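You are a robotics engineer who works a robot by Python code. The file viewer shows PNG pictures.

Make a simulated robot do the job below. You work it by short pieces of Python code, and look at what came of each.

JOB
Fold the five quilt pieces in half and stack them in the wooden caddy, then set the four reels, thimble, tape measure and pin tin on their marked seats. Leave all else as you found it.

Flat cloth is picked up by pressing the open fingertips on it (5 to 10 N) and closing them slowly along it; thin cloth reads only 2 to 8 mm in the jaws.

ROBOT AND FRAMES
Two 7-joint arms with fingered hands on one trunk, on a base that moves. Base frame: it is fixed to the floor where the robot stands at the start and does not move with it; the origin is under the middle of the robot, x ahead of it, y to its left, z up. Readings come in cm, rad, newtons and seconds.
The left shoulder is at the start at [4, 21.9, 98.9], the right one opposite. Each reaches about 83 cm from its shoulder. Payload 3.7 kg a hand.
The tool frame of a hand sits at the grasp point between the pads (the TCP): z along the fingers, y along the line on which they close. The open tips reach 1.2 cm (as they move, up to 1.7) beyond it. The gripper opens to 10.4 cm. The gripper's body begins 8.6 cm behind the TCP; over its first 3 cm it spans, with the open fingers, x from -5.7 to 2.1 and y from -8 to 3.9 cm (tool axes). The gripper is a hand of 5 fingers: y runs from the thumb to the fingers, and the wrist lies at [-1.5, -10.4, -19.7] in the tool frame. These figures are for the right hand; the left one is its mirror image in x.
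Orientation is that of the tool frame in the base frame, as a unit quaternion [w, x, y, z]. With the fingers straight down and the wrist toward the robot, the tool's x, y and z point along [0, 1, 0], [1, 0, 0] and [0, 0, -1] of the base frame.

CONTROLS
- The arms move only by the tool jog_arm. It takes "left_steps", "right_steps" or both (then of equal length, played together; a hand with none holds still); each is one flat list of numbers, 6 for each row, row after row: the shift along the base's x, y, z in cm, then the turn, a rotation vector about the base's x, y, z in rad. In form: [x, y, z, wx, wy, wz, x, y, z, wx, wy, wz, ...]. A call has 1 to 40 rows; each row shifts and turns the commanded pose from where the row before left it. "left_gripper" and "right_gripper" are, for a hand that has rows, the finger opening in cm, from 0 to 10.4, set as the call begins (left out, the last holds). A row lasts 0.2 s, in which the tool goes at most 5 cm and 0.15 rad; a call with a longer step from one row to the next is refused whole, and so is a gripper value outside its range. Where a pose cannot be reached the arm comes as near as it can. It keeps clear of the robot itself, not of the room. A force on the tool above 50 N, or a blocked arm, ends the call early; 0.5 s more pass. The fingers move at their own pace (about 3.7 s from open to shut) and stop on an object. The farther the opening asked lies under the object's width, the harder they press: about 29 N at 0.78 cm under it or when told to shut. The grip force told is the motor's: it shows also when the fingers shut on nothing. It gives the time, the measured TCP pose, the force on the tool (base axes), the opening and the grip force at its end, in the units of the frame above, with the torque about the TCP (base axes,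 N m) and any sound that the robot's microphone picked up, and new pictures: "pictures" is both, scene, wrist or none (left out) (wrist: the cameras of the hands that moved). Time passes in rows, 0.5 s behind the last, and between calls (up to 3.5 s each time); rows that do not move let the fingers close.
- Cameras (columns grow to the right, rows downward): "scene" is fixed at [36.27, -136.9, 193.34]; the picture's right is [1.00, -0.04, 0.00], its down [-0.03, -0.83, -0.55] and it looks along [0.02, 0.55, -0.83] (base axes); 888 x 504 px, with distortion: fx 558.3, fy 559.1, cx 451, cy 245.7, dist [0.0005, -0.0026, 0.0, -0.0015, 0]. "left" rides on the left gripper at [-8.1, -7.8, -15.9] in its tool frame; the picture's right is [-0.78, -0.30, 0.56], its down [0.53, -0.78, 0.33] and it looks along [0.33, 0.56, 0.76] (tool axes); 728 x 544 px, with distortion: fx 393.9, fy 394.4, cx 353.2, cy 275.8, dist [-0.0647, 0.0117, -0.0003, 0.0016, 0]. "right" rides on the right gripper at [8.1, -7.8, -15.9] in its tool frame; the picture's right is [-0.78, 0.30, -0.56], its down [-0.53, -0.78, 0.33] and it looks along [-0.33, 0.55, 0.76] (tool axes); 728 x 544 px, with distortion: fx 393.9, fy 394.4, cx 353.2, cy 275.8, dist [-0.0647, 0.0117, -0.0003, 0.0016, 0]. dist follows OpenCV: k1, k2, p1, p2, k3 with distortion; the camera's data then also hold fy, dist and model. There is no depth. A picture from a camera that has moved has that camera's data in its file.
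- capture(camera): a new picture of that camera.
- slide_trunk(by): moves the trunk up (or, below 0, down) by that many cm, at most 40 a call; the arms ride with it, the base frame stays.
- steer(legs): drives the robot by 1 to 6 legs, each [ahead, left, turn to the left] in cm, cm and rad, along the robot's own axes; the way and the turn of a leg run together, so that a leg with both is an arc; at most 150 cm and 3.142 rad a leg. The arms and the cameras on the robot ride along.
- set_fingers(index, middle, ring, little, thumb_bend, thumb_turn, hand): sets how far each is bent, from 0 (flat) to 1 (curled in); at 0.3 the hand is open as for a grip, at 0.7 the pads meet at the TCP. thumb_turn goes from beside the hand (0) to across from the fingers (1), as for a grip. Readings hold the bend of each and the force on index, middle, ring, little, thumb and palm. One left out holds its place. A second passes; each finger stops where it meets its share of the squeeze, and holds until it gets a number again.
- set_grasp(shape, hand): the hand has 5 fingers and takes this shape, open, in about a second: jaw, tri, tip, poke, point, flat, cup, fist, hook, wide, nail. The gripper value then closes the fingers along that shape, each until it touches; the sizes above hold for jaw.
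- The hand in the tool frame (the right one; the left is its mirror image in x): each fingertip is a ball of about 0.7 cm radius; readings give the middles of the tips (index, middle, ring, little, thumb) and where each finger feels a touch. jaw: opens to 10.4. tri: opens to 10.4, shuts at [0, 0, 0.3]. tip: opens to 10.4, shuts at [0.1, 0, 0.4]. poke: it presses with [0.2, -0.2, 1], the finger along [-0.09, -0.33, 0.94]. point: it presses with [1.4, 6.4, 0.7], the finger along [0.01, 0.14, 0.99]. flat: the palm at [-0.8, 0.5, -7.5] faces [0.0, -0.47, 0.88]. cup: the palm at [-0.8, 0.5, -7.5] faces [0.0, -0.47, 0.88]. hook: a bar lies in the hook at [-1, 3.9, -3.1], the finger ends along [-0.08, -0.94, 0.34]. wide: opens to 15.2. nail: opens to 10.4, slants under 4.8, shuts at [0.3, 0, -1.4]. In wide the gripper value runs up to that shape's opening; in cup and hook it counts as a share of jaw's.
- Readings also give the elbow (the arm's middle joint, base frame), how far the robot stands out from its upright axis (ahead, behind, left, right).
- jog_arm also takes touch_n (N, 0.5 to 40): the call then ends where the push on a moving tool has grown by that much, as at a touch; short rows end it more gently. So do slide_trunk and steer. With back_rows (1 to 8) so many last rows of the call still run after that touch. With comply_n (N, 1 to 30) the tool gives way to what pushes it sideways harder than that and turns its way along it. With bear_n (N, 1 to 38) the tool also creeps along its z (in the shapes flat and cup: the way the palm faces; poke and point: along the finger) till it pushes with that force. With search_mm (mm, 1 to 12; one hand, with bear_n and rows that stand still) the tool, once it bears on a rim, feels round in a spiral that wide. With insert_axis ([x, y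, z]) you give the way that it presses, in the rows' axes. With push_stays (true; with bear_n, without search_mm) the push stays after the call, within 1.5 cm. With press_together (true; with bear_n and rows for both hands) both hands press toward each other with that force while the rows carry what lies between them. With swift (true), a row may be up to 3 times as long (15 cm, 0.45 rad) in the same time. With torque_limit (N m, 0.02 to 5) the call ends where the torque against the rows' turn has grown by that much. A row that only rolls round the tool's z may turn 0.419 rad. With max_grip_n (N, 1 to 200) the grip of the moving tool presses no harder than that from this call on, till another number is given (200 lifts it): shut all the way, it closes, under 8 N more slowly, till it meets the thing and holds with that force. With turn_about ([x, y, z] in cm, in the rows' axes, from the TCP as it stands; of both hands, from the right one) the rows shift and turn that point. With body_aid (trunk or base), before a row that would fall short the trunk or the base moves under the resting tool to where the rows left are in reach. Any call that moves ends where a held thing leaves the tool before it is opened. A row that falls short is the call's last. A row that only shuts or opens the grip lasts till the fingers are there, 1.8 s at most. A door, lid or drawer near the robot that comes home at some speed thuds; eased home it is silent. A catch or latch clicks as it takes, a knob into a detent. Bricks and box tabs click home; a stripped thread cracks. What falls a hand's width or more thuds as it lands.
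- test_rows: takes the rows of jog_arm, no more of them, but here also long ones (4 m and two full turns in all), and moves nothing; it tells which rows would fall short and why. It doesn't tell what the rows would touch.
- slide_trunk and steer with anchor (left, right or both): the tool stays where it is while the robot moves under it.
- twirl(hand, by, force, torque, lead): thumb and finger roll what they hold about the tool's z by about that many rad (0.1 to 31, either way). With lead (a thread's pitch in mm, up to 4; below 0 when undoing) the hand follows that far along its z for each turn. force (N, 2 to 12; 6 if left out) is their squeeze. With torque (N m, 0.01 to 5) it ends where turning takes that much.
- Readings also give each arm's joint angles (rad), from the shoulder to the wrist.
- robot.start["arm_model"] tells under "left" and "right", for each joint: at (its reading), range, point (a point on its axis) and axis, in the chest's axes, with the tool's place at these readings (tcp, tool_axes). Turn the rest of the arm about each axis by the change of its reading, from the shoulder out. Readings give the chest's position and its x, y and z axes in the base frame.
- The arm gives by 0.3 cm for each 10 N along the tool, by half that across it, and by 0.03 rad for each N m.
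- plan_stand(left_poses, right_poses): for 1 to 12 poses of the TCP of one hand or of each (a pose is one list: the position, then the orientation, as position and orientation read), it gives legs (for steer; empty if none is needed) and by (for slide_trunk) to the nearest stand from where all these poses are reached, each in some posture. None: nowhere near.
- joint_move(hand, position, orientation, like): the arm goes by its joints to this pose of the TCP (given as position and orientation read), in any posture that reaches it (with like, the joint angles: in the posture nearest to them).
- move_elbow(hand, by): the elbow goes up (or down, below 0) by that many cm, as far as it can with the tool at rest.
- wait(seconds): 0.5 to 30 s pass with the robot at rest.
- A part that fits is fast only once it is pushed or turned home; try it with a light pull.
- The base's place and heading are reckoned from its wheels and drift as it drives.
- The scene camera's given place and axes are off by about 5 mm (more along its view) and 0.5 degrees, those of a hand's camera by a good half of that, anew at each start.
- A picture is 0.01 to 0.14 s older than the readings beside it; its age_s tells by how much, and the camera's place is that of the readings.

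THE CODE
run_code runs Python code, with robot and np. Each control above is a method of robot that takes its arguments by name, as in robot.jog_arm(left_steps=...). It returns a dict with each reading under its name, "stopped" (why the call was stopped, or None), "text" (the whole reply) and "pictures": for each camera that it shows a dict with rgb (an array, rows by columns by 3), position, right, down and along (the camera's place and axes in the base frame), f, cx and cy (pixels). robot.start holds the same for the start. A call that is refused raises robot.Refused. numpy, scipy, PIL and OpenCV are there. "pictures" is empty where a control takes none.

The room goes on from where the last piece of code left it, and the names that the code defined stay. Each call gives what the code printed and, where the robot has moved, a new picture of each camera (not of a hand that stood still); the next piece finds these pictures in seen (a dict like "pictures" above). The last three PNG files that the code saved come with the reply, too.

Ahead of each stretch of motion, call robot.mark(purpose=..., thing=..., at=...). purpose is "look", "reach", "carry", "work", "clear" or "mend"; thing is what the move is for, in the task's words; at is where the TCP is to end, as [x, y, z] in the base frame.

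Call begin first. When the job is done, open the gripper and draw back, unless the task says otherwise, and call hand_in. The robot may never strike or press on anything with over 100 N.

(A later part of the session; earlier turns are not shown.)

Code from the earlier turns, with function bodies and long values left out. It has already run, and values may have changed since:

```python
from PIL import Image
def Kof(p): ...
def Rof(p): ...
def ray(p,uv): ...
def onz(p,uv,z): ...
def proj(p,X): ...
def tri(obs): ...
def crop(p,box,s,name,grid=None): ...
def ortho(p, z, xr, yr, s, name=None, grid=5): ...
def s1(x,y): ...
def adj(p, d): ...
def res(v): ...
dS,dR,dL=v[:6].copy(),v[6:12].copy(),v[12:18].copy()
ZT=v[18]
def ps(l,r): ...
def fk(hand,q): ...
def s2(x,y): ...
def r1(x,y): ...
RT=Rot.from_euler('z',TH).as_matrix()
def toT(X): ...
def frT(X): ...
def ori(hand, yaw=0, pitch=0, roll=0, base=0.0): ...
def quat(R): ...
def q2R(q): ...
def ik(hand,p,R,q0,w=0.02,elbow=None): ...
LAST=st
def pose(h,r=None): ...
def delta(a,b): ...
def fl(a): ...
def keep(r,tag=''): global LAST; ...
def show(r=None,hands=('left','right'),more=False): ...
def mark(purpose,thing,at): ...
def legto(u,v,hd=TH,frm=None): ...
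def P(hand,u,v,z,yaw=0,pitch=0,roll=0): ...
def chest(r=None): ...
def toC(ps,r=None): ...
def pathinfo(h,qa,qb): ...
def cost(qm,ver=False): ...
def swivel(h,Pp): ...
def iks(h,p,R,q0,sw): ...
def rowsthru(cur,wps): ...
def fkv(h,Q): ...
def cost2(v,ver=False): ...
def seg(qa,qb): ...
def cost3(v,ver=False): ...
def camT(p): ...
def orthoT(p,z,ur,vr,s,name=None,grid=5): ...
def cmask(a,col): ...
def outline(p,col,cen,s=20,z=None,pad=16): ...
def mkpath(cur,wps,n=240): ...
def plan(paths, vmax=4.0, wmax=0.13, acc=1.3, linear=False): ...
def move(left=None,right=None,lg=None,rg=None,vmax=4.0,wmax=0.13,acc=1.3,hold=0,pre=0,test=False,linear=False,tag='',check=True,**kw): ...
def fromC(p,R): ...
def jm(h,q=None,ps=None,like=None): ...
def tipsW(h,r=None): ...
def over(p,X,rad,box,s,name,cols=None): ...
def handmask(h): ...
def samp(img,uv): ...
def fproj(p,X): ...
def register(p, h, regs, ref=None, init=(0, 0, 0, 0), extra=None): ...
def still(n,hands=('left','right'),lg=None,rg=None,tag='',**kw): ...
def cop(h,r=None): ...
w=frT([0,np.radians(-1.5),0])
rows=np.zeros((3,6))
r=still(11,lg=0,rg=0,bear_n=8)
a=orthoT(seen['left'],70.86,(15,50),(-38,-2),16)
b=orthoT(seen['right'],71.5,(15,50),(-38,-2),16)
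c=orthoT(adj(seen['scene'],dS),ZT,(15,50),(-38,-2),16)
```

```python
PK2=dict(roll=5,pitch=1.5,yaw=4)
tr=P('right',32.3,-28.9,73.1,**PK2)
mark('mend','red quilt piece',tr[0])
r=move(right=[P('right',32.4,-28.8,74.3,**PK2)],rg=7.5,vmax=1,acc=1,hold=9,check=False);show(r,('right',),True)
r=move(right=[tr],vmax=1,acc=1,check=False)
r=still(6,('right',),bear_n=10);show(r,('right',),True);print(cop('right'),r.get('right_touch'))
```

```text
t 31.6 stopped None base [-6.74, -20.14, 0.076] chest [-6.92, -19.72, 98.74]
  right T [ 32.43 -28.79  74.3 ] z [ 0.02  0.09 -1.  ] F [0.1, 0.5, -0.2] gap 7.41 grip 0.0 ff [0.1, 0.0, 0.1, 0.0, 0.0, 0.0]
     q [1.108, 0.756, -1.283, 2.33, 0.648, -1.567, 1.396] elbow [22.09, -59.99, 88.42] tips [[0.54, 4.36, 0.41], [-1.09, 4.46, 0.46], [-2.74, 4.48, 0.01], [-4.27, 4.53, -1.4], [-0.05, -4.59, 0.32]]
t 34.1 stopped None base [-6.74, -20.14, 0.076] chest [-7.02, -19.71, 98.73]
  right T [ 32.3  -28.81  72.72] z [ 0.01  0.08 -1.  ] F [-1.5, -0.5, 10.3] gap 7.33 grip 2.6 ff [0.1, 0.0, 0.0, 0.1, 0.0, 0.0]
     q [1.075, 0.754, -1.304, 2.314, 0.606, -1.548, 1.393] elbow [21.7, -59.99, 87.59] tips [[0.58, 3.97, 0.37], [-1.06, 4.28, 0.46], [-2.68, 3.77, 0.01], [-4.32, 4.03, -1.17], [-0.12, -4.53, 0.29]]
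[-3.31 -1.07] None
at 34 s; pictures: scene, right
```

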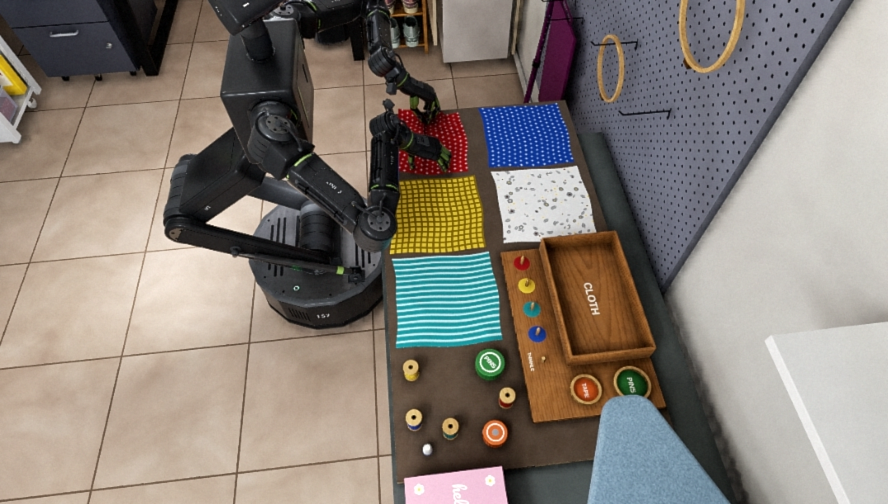

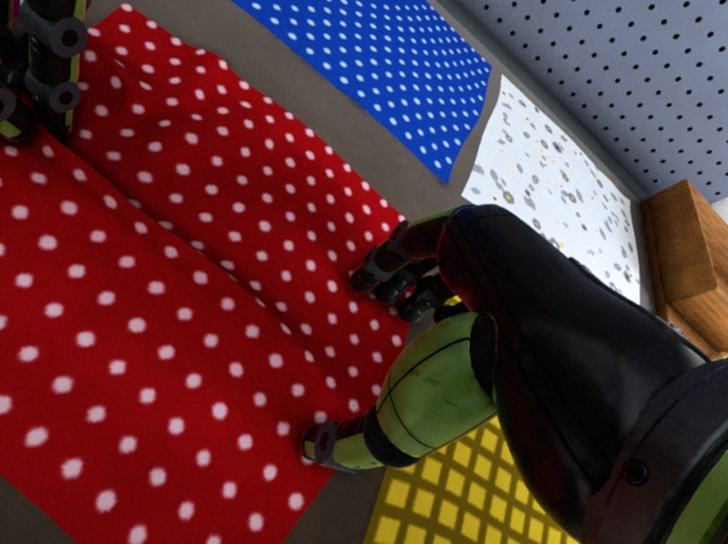

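```python
Lc=robot.capture(camera='left')['pictures']['left']
a=orthoT(Lc,70.86,(15,50),(-38,-2),16);b=orthoT(seen['right'],71.5,(15,50),(-38,-2),16);c=orthoT(adj(seen['scene'],dS),ZT,(15,50),(-38,-2),16);Image.fromarray(np.hstack([a,b,c])).save('o1.png')
print(r['text'])
```

```text
clock: 34.1
left_position: [33.48, -8.63, 72.27]
left_orientation: [0.058, 0.68, 0.73, -0.04]
left_contact_force: [0.4, -0.1, 2.4]
left_mean force: [0.32, -0.3, 2.55]
left_torque: [0.07, -0.04, 0.0]
left_finger_gap: 0.39
left_finger_force: 28.7
left_shape: jaw
left_bend: [0.67, 0.69, 0.71, 0.71, 0.68, 1.0]
left_finger forces: [0.0, 0.1, 0.3, 0.0, 0.0, 0.1]
left_fingertips: [[-0.71, 0.6, 0.46], [1.08, 1.08, 0.11], [2.67, 0.28, 0.16], [4.27, 0.43, -1.14], [-0.17, -0.59, 0.14]]
left_touch: [-, -, [3.07, 0.03, 0.88], -, -]
left_joint angles: [1.288, 0.733, -1.557, 2.286, 0.63, -1.452, 1.637]
left_elbow: [17.89, 23.8, 91.91]
right_position: [34.29, -26.41, 72.72]
right_orientation: [-0.025, 0.655, 0.754, 0.035]
right_contact_force: [-1.5, -0.5, 10.3]
right_mean force: [-0.06, -0.09, 8.46]
right_torque: [-0.14, 0.35, 0.01]
right_finger_gap: 7.33
right_finger_force: 2.6
right_shape: jaw
right_bend: [0.45, 0.42, 0.46, 0.46, 0.4, 0.99]
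right_finger forces: [0.1, 0.0, 0.0, 0.1, 0.0, 0.0]
right_fingertips: [[0.58, 3.97, 0.37], [-1.06, 4.28, 0.46], [-2.68, 3.77, 0.01], [-4.32, 4.03, -1.17], [-0.12, -4.53, 0.29]]
right_joint angles: [1.075, 0.754, -1.304, 2.314, 0.606, -1.548, 1.393]
right_elbow: [21.7, -59.99, 87.59]
right joints allow a turn about the tool's z of: [1.571, -4.189]
trunk travel left (down, up): [-22.5, 24.7]
robot x, y, heading: [-6.74, -20.14, 0.076]
stands out: [48.0, 43.0, 48.0, 49.0]
chest position: [-7.02, -19.71, 98.73]
chest axes: [[0.9974, 0.0717, 0.0001], [-0.0717, 0.9974, 0.0], [-0.0001, 0.0, 1.0]]
at 34 s; pictures: o1.png
```

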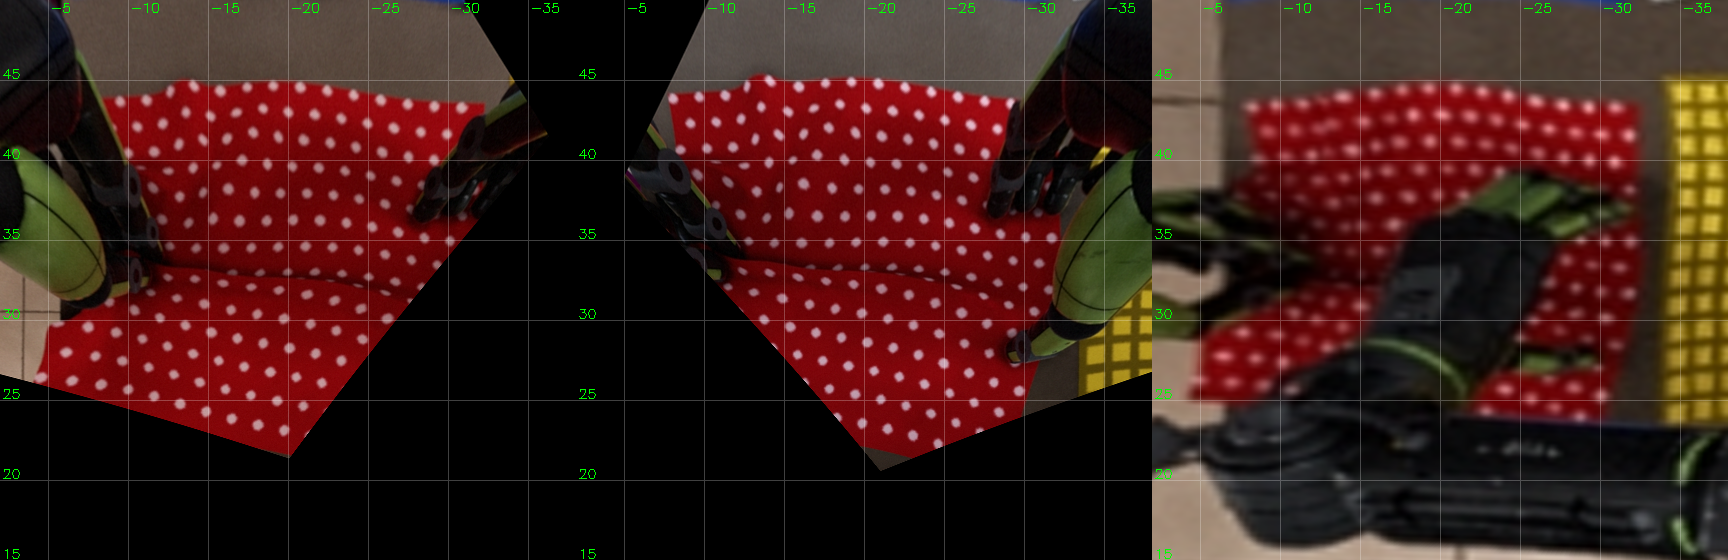

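```python
mark('work','red quilt piece',pose('right')[0])
w=frT([0,np.radians(0.8),0]);rows=np.zeros((3,6));rows[0,3:]=w
r=keep(robot.jog_arm(right_steps=fl(rows),bear_n=10));show(r,('right',),True);print(cop('right'),r.get('right_touch'))
r=still(4,('right',),rg=0,bear_n=10,max_grip_n=14);show(r,('right',),True);print(cop('right'),r.get('right_touch'))
```

```text
t 35.0 stopped None base [-6.74, -20.14, 0.076] chest [-6.98, -19.71, 98.73]
  right T [ 32.39 -28.8   72.67] z [ 0.01  0.09 -1.  ] F [0.0, -0.3, 8.4] gap 7.1 grip 0.3 ff [0.0, 0.1, 0.0, 0.0, 0.0, 0.0]
     q [1.073, 0.754, -1.304, 2.313, 0.607, -1.545, 1.391] elbow [21.7, -59.99, 87.59] tips [[0.61, 4.13, 0.44], [-1.15, 4.28, 0.39], [-2.69, 3.75, -0.05], [-4.31, 3.82, -1.15], [0.03, -4.58, 0.31]]
[ 0.52 -1.07] None
t 36.5 stopped None base [-6.74, -20.14, 0.076] chest [-6.95, -19.7, 98.77]
  right T [ 32.58 -28.76  72.5 ] z [ 0.02  0.09 -1.  ] F [3.6, 1.0, 7.6] gap 2.54 grip 14.0 ff [0.0, 0.1, 0.0, 0.0, 0.0, 0.0]
     q [1.07, 0.752, -1.307, 2.309, 0.593, -1.539, 1.389] elbow [21.69, -60.02, 87.51] tips [[0.59, 1.24, 0.2], [-1.08, 1.78, 0.2], [-2.71, 1.68, -0.01], [-4.28, 1.85, -1.22], [0.11, -0.57, -0.2]]
[ 1.39 -2.11] None
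at 37 s; pictures: scene, right
```

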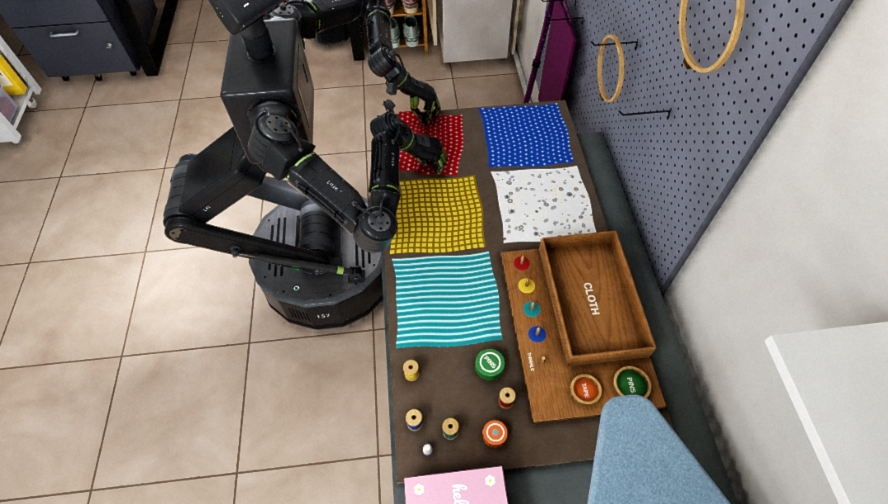

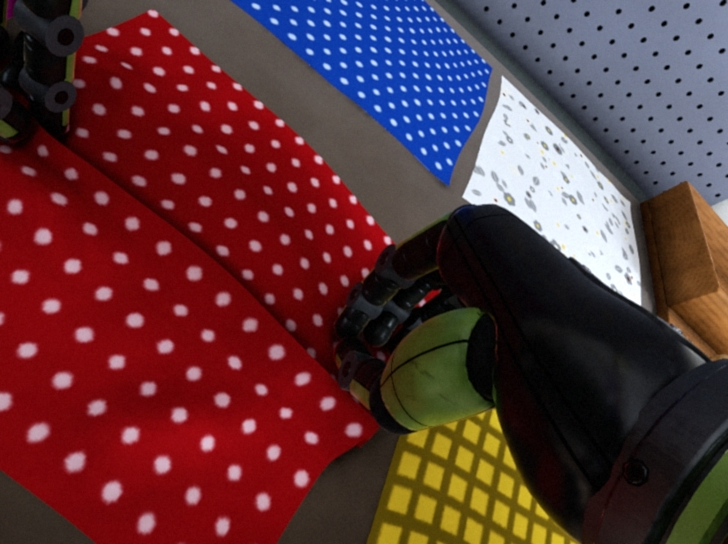

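```python
r=keep(robot.wait(seconds=0.8));show(r,more=True)
Lc=robot.capture(camera='left')['pictures']['left'];Rc=robot.capture(camera='right')['pictures']['right'];Sc=robot.capture(camera='scene')['pictures']['scene']
a=orthoT(Lc,70.86,(15,50),(-38,-2),16);b=orthoT(Rc,71.5,(15,50),(-38,-2),16);c=orthoT(adj(Sc,dS),ZT,(15,50),(-38,-2),16);Image.fromarray(np.hstack([a,b,c])).save('o1.png')
a=crop(Lc,(220,220,460,460),3,'t.png',20);b=crop(Rc,(270,220,510,460),3,'t.png',20);Image.fromarray(np.hstack([a,b])).save('t.png')
```

```text
t 38.8 stopped None base [-6.74, -20.13, 0.076] chest [-7.01, -19.66, 98.75]
  left T [ 32.76 -11.    72.27] z [ 0.02 -0.14 -0.99] F [0.1, -0.6, 1.9] gap 0.47 grip 13.3 ff [0.0, 0.0, 0.0, 0.0, 0.1, 0.1]
     q [1.286, 0.733, -1.557, 2.288, 0.628, -1.45, 1.639] elbow [17.92, 23.81, 91.81] tips [[-0.83, 0.36, 0.46], [1.05, 1.4, 0.19], [2.68, 0.2, 0.0], [4.21, 0.33, -1.19], [0.21, -0.61, 0.1]]
  right T [ 32.3  -28.65  72.61] z [ 0.01  0.09 -1.  ] F [-2.4, 1.3, 9.5] gap 0.0 grip 14.0 ff [0.0, 0.0, 0.0, 0.0, 0.0, 0.0]
     q [1.07, 0.752, -1.304, 2.313, 0.604, -1.543, 1.391] elbow [21.7, -59.89, 87.52] tips [[0.67, 0.2, 0.38], [-1.07, 1.4, 0.22], [-2.61, 0.35, 0.07], [-4.37, 0.67, -1.26], [-0.23, 0.19, 0.22]]
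at 39 s; pictures: scene, right, o1.png, t.png
```

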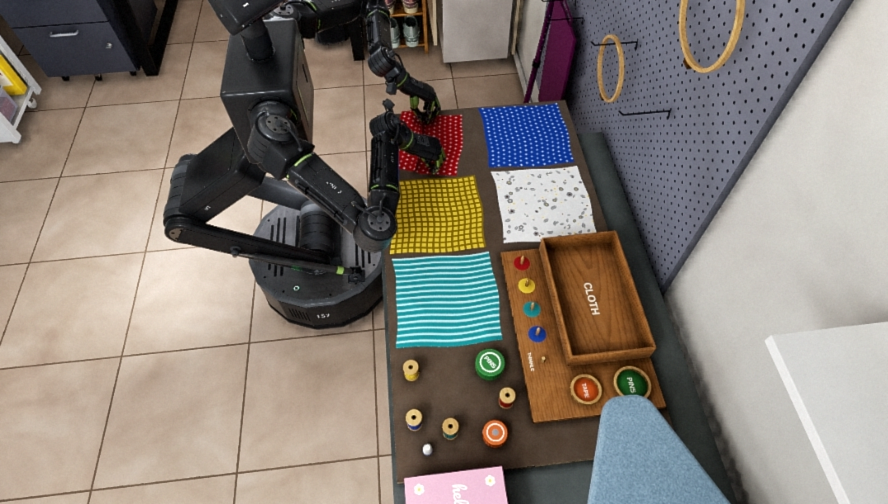

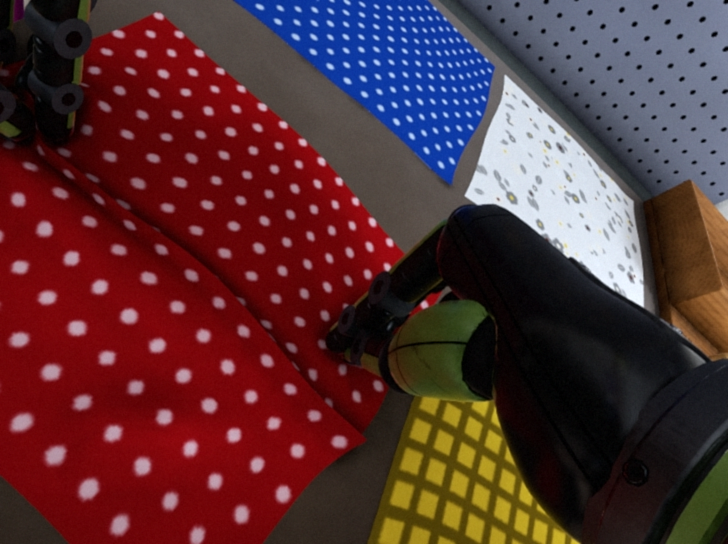

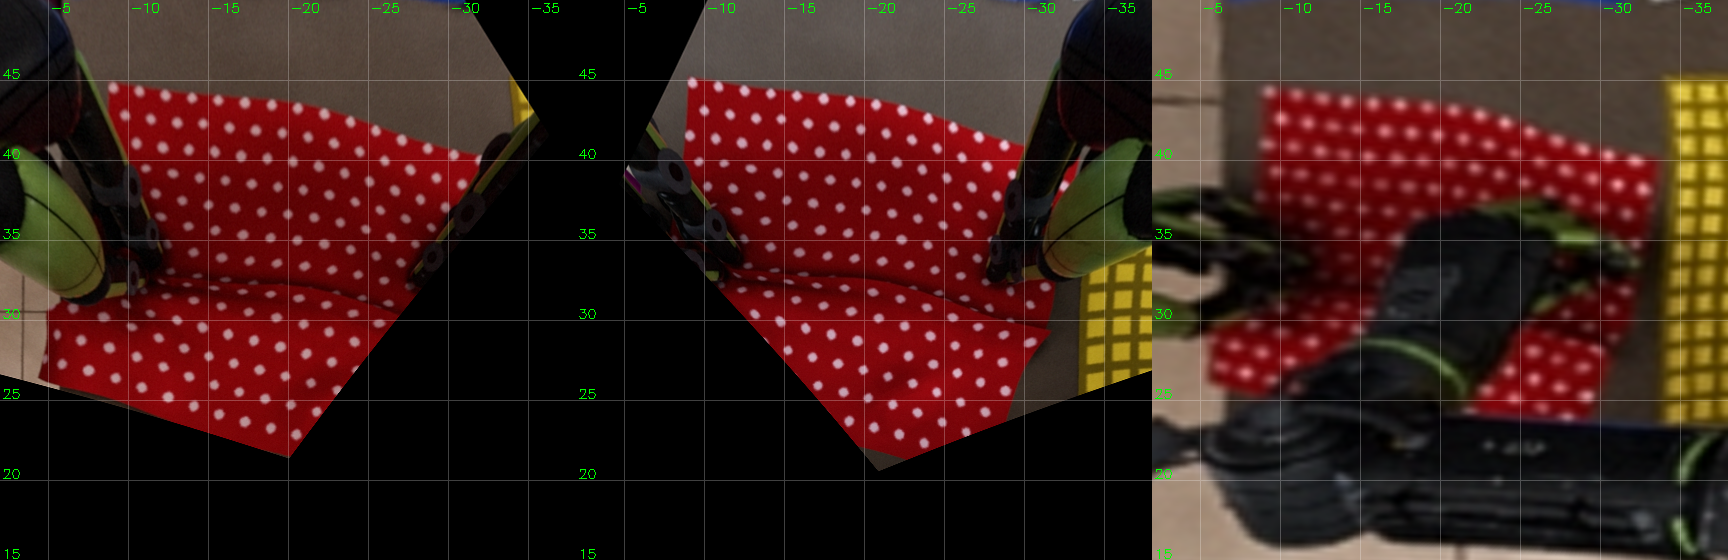

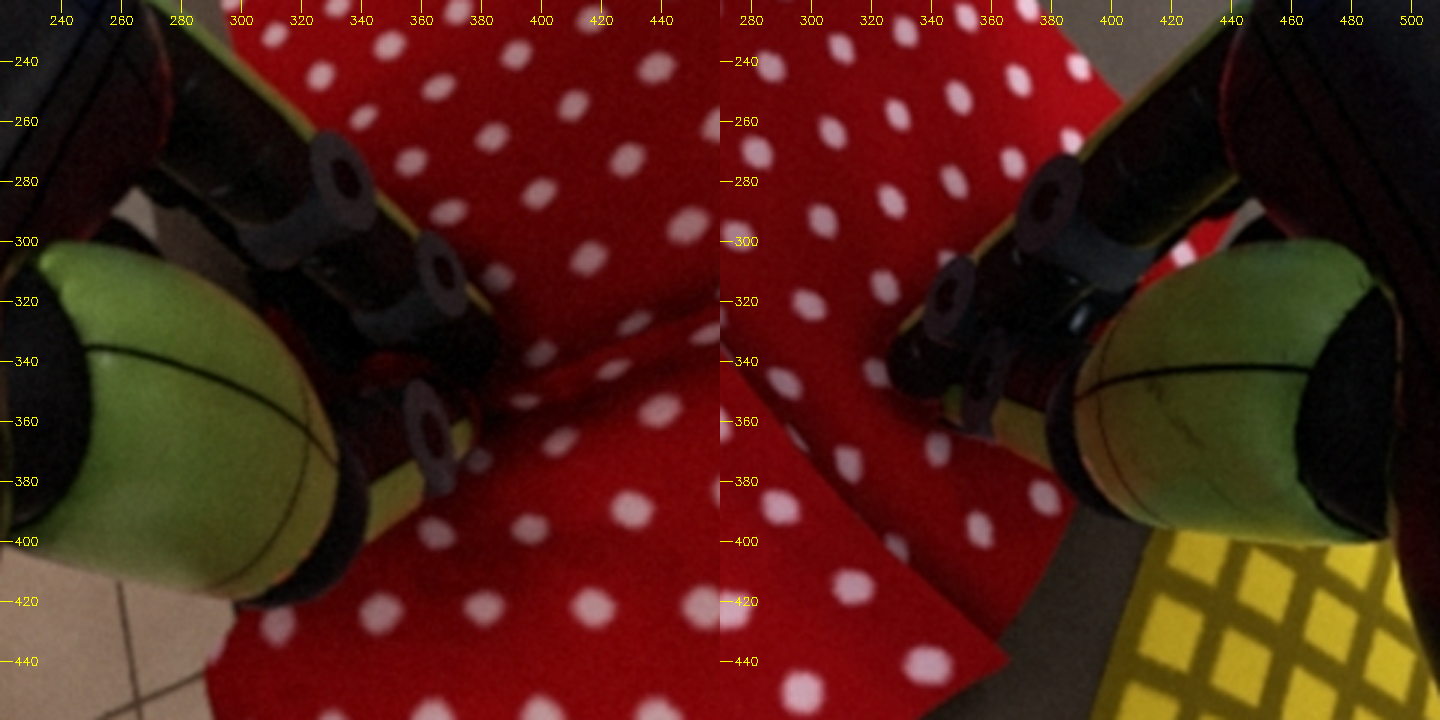

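```python
PK2=dict(roll=6,pitch=1.5,yaw=0)
tr=P('right',30.4,-28.2,73.1,**PK2)
mark('mend','red quilt piece',tr[0])
p,R=pose('right')
r=move(right=[(p+[0,0,1.6],R),P('right',30.4,-28.2,74.3,**PK2)],rg=4.6,vmax=1.5,acc=1.5,hold=6,check=False,max_grip_n=20)
r=move(right=[tr],vmax=1,acc=1,check=False)
r=still(5,('right',),bear_n=9);show(r,('right',),True);print(cop('right'),r.get('right_touch'))
```

```text
t 42.9 stopped None base [-6.74, -20.14, 0.076] chest [-7.01, -19.69, 98.76]
  right T [ 30.42 -27.99  72.78] z [ 0.02  0.11 -0.99] F [-1.0, -0.2, 8.9] gap 4.72 grip 0.0 ff [0.1, 0.1, 0.0, 0.1, 0.0, 0.1]
     q [1.044, 0.712, -1.307, 2.375, 0.553, -1.655, 1.503] elbow [22.01, -58.91, 86.5] tips [[0.64, 3.01, 0.35], [-1.03, 3.04, 0.34], [-2.7, 3.07, -0.04], [-4.29, 3.3, -1.24], [-0.07, -3.05, 0.28]]
[-2.95 -0.55] None
at 43 s; pictures: scene, right, left
```

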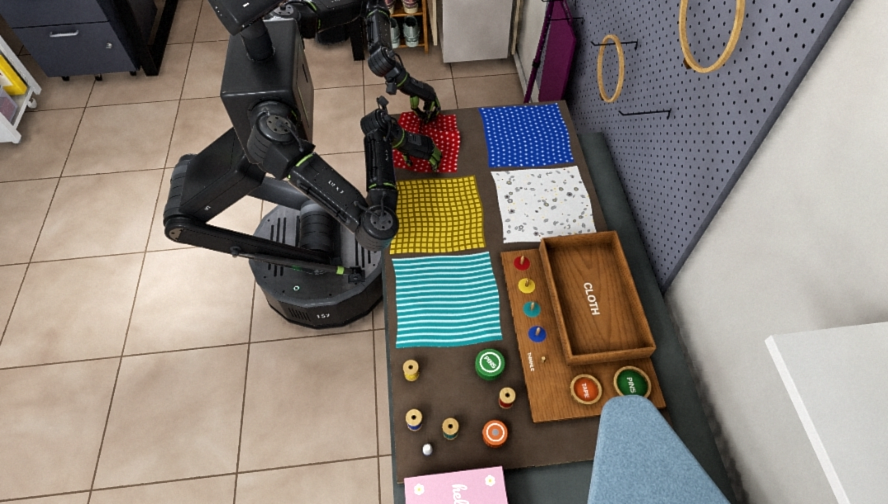

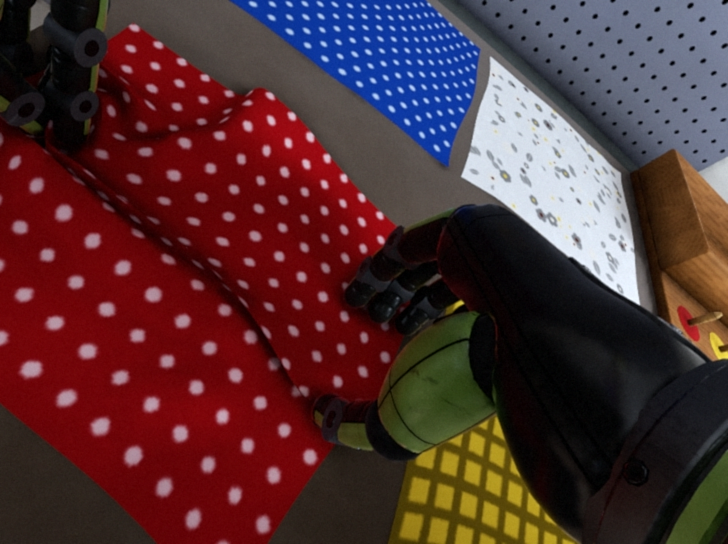

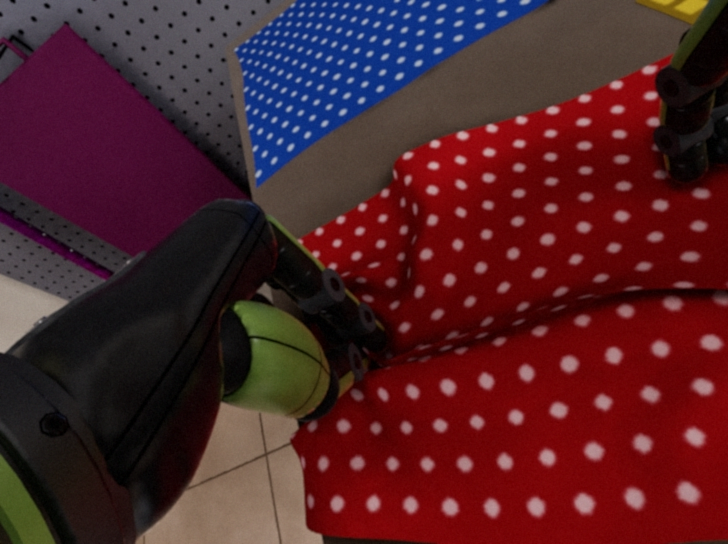

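```python
def view3(ur,vr,zl=70.86,zr=71.5,s=16,zs=None):
    global Lc,Rc,Sc
    Lc=robot.capture(camera='left')['pictures']['left'];Rc=robot.capture(camera='right')['pictures']['right'];Sc=robot.capture(camera='scene')['pictures']['scene']
    a=orthoT(Lc,zl,ur,vr,s);b=orthoT(Rc,zr,ur,vr,s);c=orthoT(adj(Sc,dS),ZT if zs is None else zs,ur,vr,s);Image.fromarray(np.hstack([a,b,c])).save('o1.png')
def zoomtips(g=0.6):
    f=lambda p:(255*(p['rgb']/255.)**g).astype('u1')
    a=crop(f(Lc),(220,220,460,460),3,'t.png',20);b=crop(f(Rc),(270,220,510,460),3,'t.png',20);Image.fromarray(np.hstack([a,b])).save('t.png')
view3((15,50),(-38,-2));zoomtips();show(r,('left',),True)
```

```text
t 42.9 stopped None base [-6.74, -20.14, 0.076] chest [-7.01, -19.69, 98.76]
  left T [ 32.76 -11.02  72.28] z [ 0.02 -0.14 -0.99] F [-0.5, -0.3, 2.4] gap 0.16 grip 29.2 ff [0.1, 0.0, 0.1, 0.1, 0.0, 0.0]
     q [1.286, 0.733, -1.557, 2.288, 0.628, -1.452, 1.639] elbow [17.89, 23.81, 91.91] tips [[-0.69, 0.21, 0.43], [1.21, 1.46, 0.26], [2.7, 0.12, 0.12], [4.21, 0.33, -1.19], [0.56, -0.39, -0.07]]
at 43 s; pictures: o1.png, t.png
```

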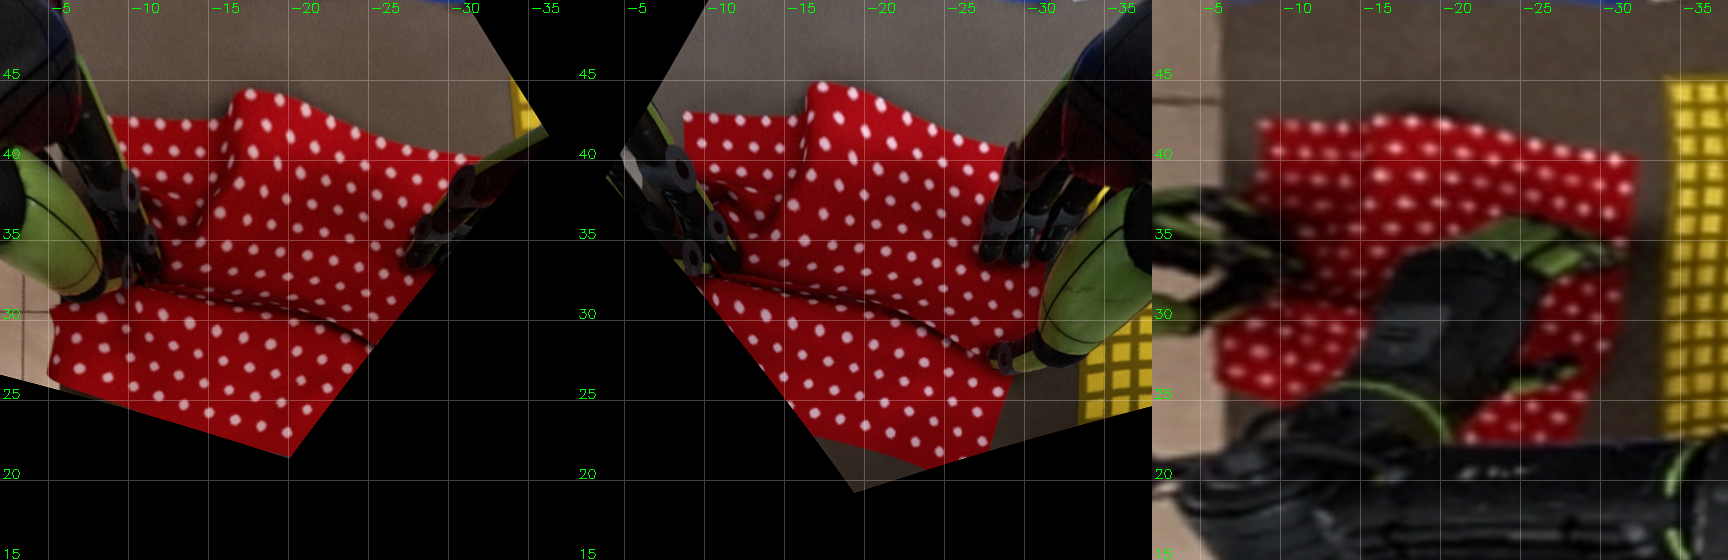

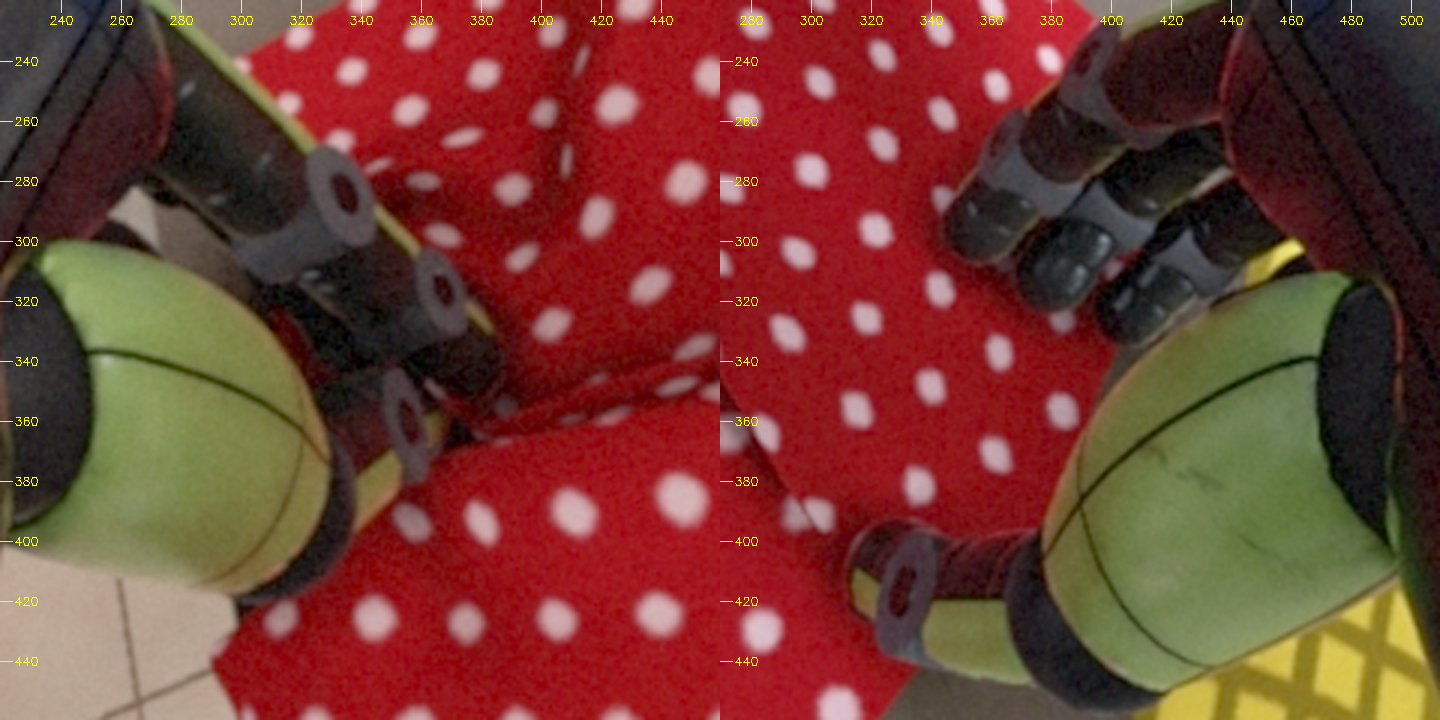

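```python
mark('work','red quilt piece',pose('right')[0])
r=still(1,('left',),max_grip_n=10);show(r,('left',),True)
def level(hands,force=9,gain=0.35,n=2,bias=0.,gaps={},**kw):
    a={}
    for h in hands:
        half=max(1.5,LAST[h+'_finger_gap']/2+0.7);F=LAST[h+'_contact_force'][2]
        e=np.clip(cop(h)[0]/half-bias,-1,1) if F>2 else 0.
        ang=np.clip(-e*gain/(2*half)*0.5,-0.06,0.06)
        rows=np.zeros((n,6));rows[0,3:]=frT([0,ang,0]);a[h+'_steps']=fl(rows)
        if h in gaps:a[h+'_gripper']=float(gaps[h])
    r=keep(robot.jog_arm(**a,bear_n=force,**kw))
    for h in hands:
        tp=np.array(r[h+'_fingertips']);p,R=pose(h)
        print(h,'gap',r[h+'_finger_gap'],'grip',r[h+'_finger_force'],'z %.2f'%p[2],'pitch %.1f'%np.degrees((RT.T@R[:,2])[0]),'F',r[h+'_contact_force'],'cop',cop(h),'idx',tp[0],'mid',tp[1],'th',tp[4],r['stopped'] or '')
    return r
r=level(['right'],n=3)
for g in(3.6,2.6):
    r=level(['right'],n=3,gaps={'right':g})
```

```text
t 44.1 stopped None base [-6.74, -20.14, 0.076] chest [-7.01, -19.7, 98.76]
  left T [ 32.77 -11.02  72.27] z [ 0.02 -0.14 -0.99] F [0.3, -0.3, 2.4] gap 0.23 grip 12.0 ff [0.1, 0.0, 0.1, 0.0, 0.0, 0.1]
     q [1.286, 0.733, -1.557, 2.288, 0.628, -1.452, 1.639] elbow [17.9, 23.79, 91.81] tips [[-0.92, -0.06, 0.29], [1.11, 1.45, 0.16], [2.7, 0.12, 0.12], [4.18, 0.25, -1.2], [0.49, -0.23, -0.03]]
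right gap 4.52 grip 0.0 z 72.75 pitch 0.4 F [-0.4, 1.1, 9.3] cop [ 0.28 -1.35] idx [0.64 3.01 0.35] mid [-1.03  2.97  0.3 ] th [ 0.06 -2.96  0.37] 
right gap 2.65 grip 3.9 z 72.58 pitch 0.6 F [2.4, 0.2, 6.0] cop [ 2.39 -1.88] idx [0.48 1.61 0.16] mid [-1.09  2.02  0.22] th [ 0.11 -0.79 -0.04] 
right gap 2.46 grip 0.0 z 72.74 pitch 2.8 F [4.0, -0.4, 10.8] cop [-1.73  0.17] idx [0.62 2.01 0.43] mid [-1.09  1.98  0.39] th [ 0.   -1.61  0.16]
at 48 s; pictures: scene, right
```

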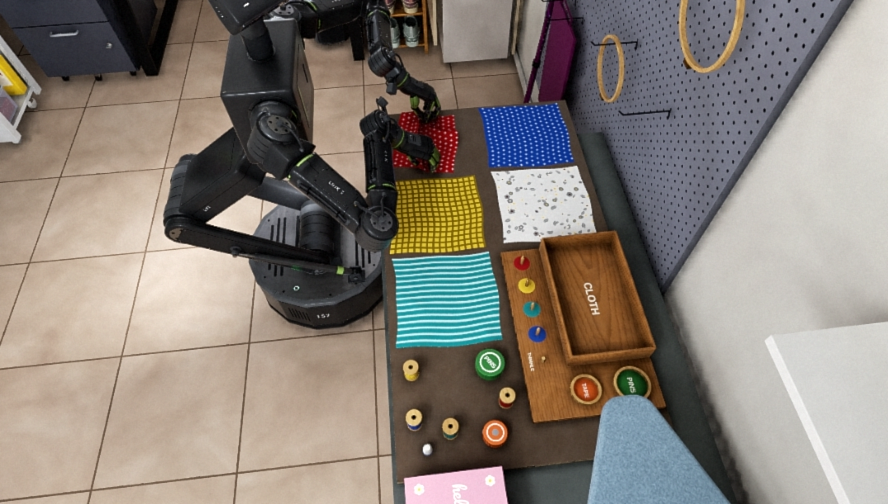

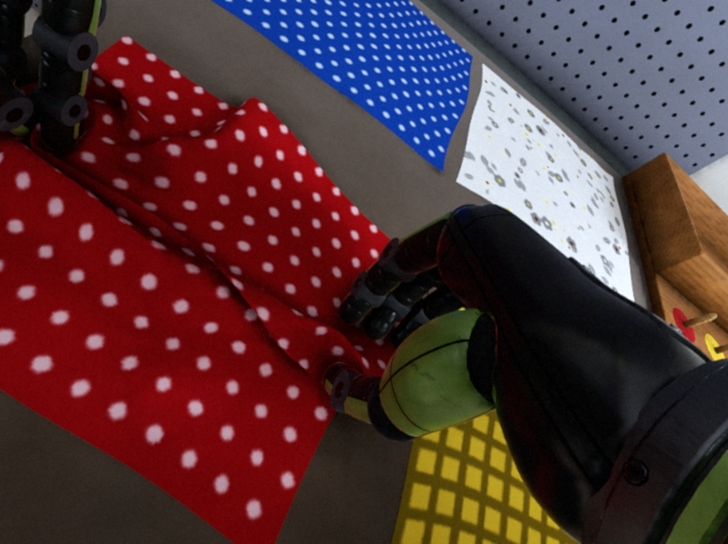

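```python
r=still(7,('right',),rg=0,bear_n=8,max_grip_n=12);show(r,more=True)
view3((15,50),(-38,-2));zoomtips()
```

```text
t 51.5 stopped None base [-6.74, -20.14, 0.076] chest [-6.98, -19.69, 98.73]
  left T [ 32.8  -11.01  72.26] z [ 0.02 -0.14 -0.99] F [0.3, -0.8, 2.3] gap 0.27 grip 10.0 ff [0.0, 0.0, 0.0, 0.0, 0.0, 0.1]
     q [1.286, 0.733, -1.557, 2.288, 0.628, -1.452, 1.639] elbow [17.9, 23.8, 91.79] tips [[-0.58, -0.21, 0.37], [1.16, 1.5, 0.28], [2.66, 0.04, 0.07], [4.18, 0.25, -1.2], [0.72, -0.38, -0.06]]
  right T [ 30.44 -27.98  72.79] z [ 0.05  0.11 -0.99] F [-0.2, 1.2, 7.0] gap 0.0 grip 12.4 ff [0.0, 0.0, 0.0, 0.0, 0.0, 0.0]
     q [1.033, 0.714, -1.312, 2.388, 0.518, -1.656, 1.51] elbow [21.79, -59.01, 86.3] tips [[0.39, 0.21, 0.35], [-1.13, 0.24, 0.38], [-2.72, -0.1, 0.11], [-4.3, 0.22, -1.16], [0.01, -1.23, 0.25]]
at 52 s; pictures: scene, right, o1.png, t.png
```

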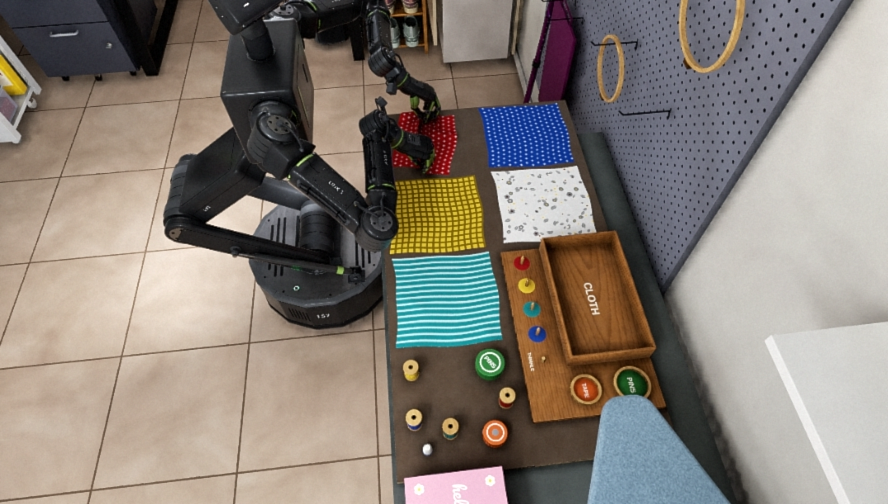

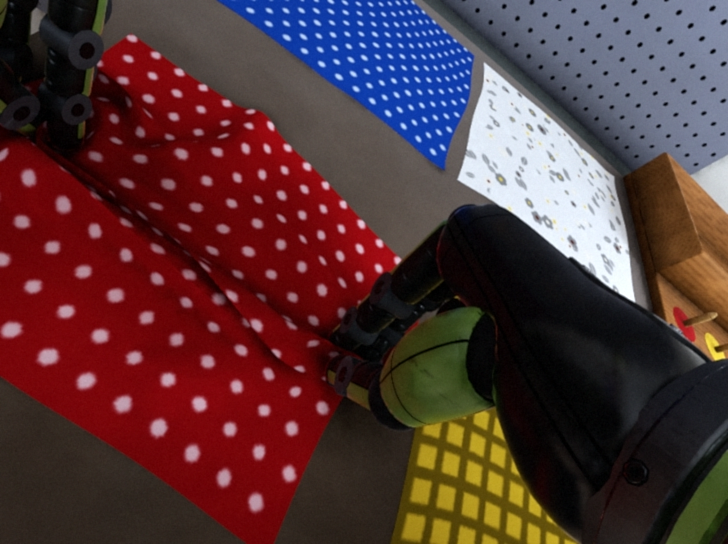

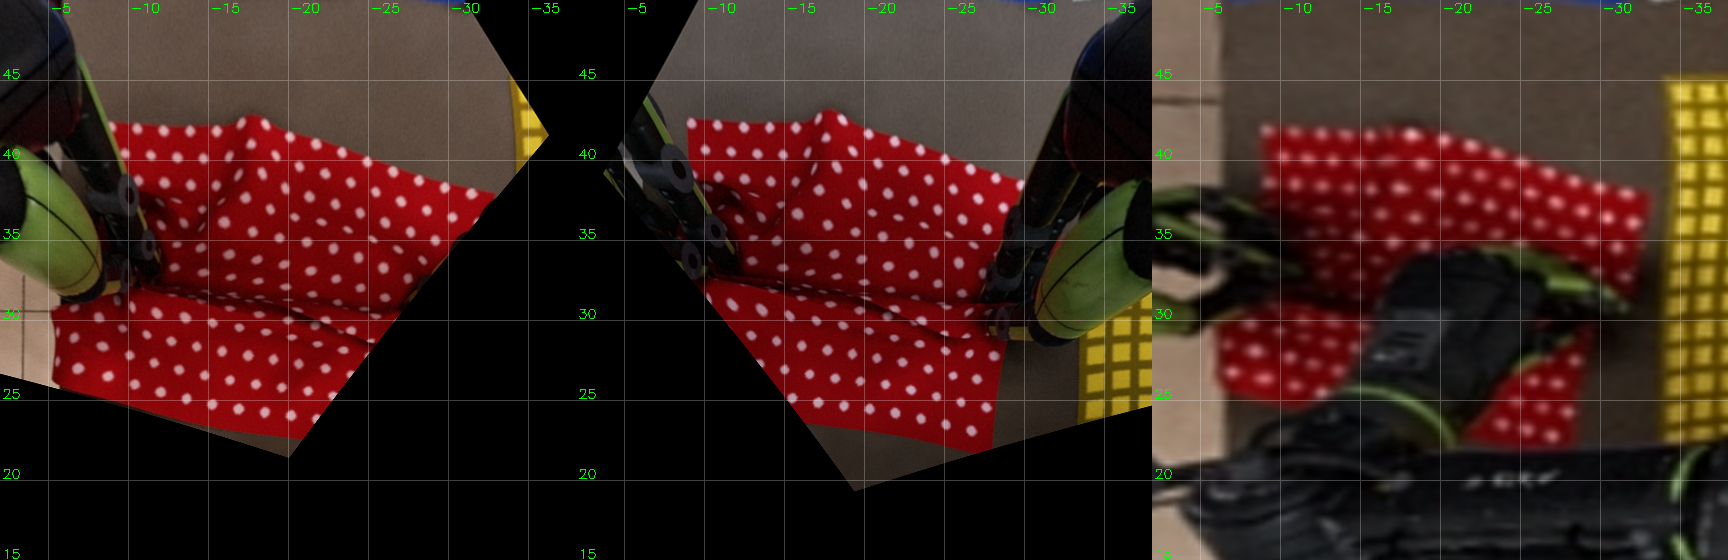

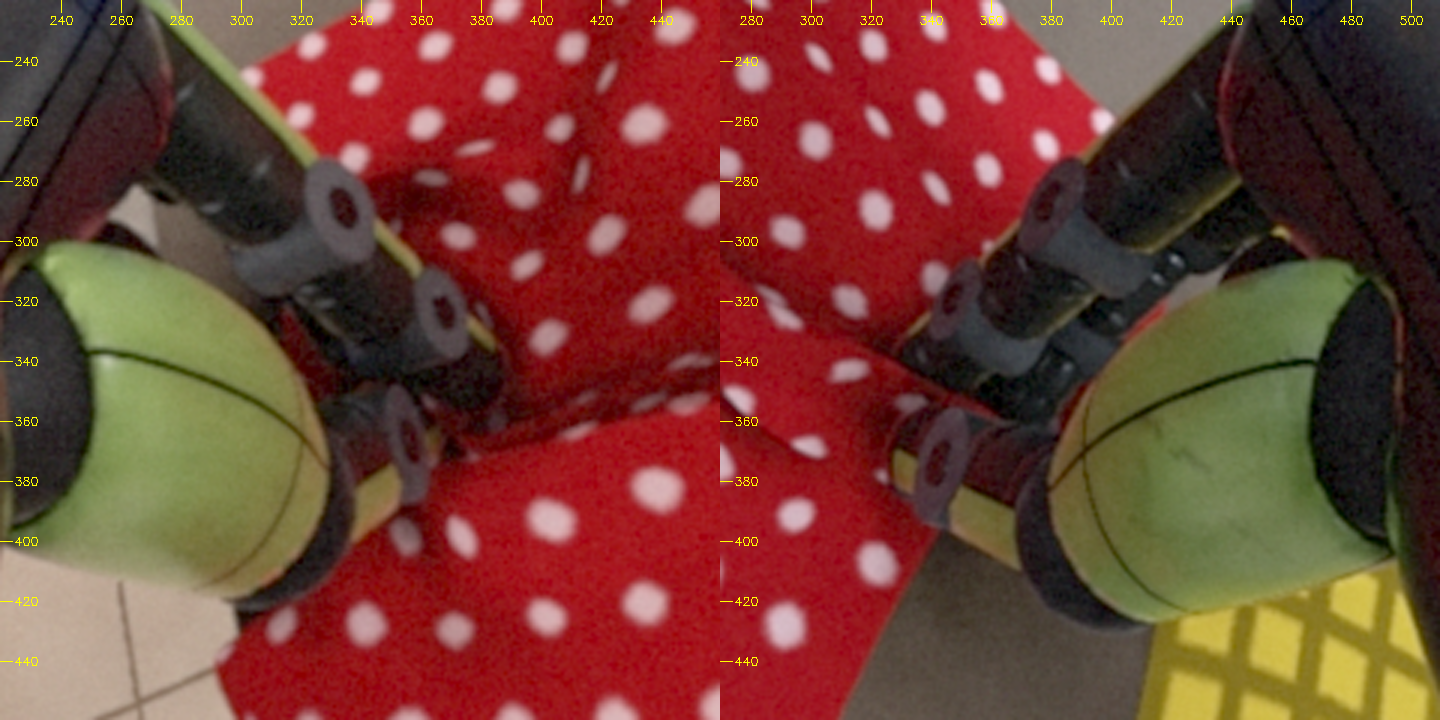

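```python
tl=P('left',33,-11,79,roll=8,pitch=2);tr=P('right',32,-28.2,79.5,roll=7,pitch=2)
mark('carry','red quilt piece',tr[0])
r=move(left=[tl],right=[tr],vmax=1.2,acc=0.4,check=False);show(r,more=True)
```

```text
t 53.6 stopped None base [-6.74, -20.14, 0.076] chest [-6.86, -19.71, 98.75]
  left T [ 33.07 -11.    78.92] z [ 0.03 -0.14 -0.99] F [-0.4, -0.5, -0.2] gap 0.39 grip 4.7 ff [0.1, 0.0, 0.1, 0.0, 0.0, 0.0]
     q [1.405, 0.73, -1.429, 2.325, 0.822, -1.548, 1.6] elbow [18.6, 23.79, 94.99] tips [[-0.57, -0.2, 0.2], [1.14, 1.57, 0.3], [2.66, 0.04, 0.07], [4.18, 0.25, -1.2], [0.62, -0.53, -0.01]]
  right T [ 31.96 -28.28  79.09] z [ 0.03  0.12 -0.99] F [-0.1, 0.2, -0.5] gap 0.0 grip 12.2 ff [0.1, 0.0, 0.0, 0.0, 0.0, 0.0]
     q [1.157, 0.703, -1.155, 2.372, 0.754, -1.723, 1.449] elbow [23.38, -58.62, 89.3] tips [[0.39, 0.21, 0.35], [-1.13, 0.24, 0.38], [-2.72, -0.1, 0.11], [-4.3, 0.22, -1.16], [0.01, -1.05, 0.35]]
at 54 s; pictures: scene, right, left
```

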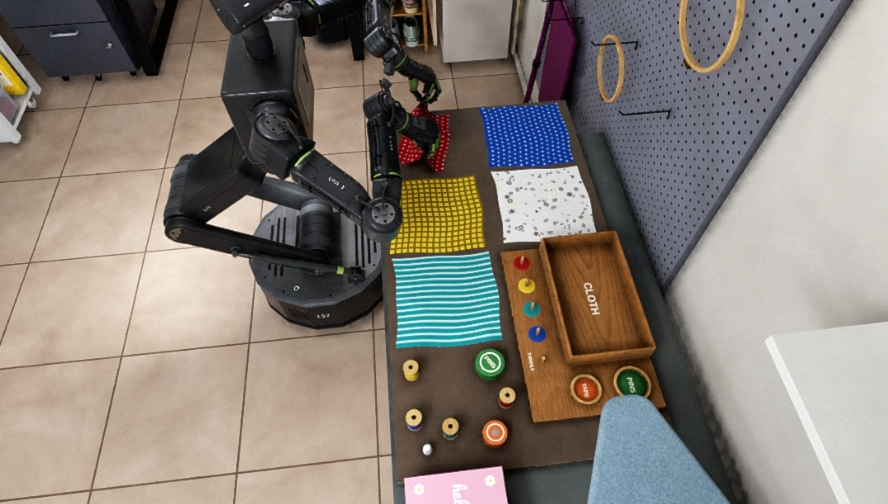

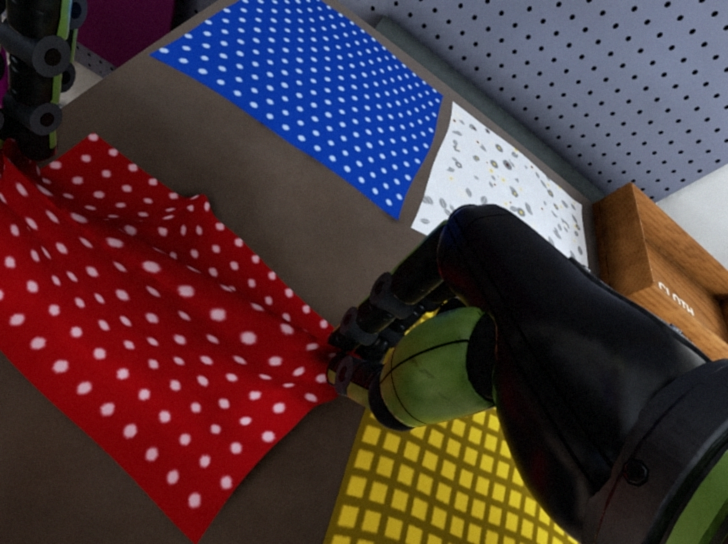

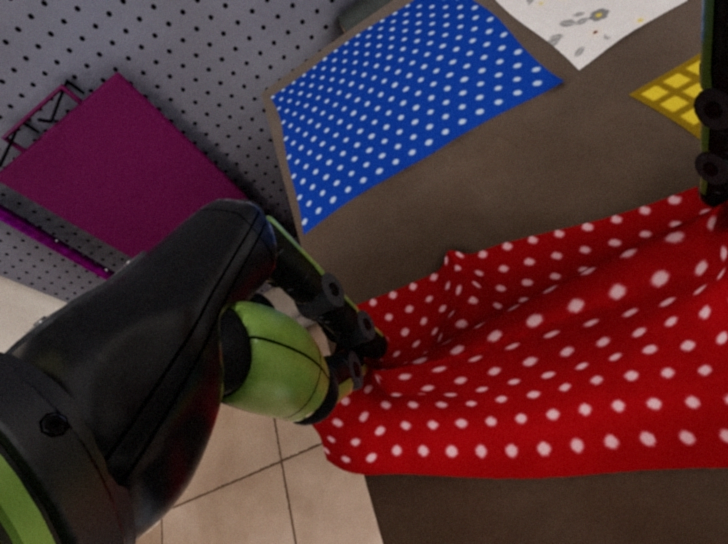

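```python
tl=P('left',37,-10.6,87,roll=8,pitch=2);tr=P('right',37,-28.8,87.5,roll=8,pitch=2)
mark('carry','red quilt piece',tr[0])
r=move(left=[P('left',33.8,-10.8,83.5,roll=8,pitch=2),tl],right=[P('right',33.4,-28.5,84,roll=8,pitch=2),tr],vmax=1.8,acc=0.6,check=False);show(r,more=True)
Sc=robot.capture(camera='scene')['pictures']['scene'];crop(Sc,(370,30,510,190),7,'t.png',20);
```

```text
t 56.1 stopped None base [-6.74, -20.14, 0.076] chest [-6.86, -19.71, 98.81]
  left T [ 36.93 -10.74  87.03] z [ 0.04 -0.14 -0.99] F [0.1, -3.0, 0.2] gap 0.2 grip 10.0 ff [0.1, 0.0, 0.0, 0.0, 0.1, 0.1]
     q [1.573, 0.698, -1.306, 2.166, 1.052, -1.578, 1.45] elbow [19.5, 23.09, 99.4] tips [[-0.76, -0.1, 0.3], [1.1, 1.67, 0.3], [2.66, 0.04, 0.07], [4.18, 0.25, -1.2], [0.65, -0.27, 0.07]]
  right T [ 37.06 -28.73  87.5 ] z [ 0.03  0.14 -0.99] F [-0.9, 2.9, -0.3] gap 0.0 grip 12.2 ff [0.1, 0.0, 0.1, 0.1, 0.1, 0.0]
     q [1.342, 0.656, -1.018, 2.162, 0.977, -1.745, 1.304] elbow [25.5, -57.41, 93.99] tips [[0.39, 0.21, 0.35], [-1.13, 0.24, 0.38], [-2.72, -0.1, 0.11], [-4.3, 0.22, -1.16], [0.01, -1.05, 0.35]]
at 57 s; pictures: scene, right, left, t.png
```

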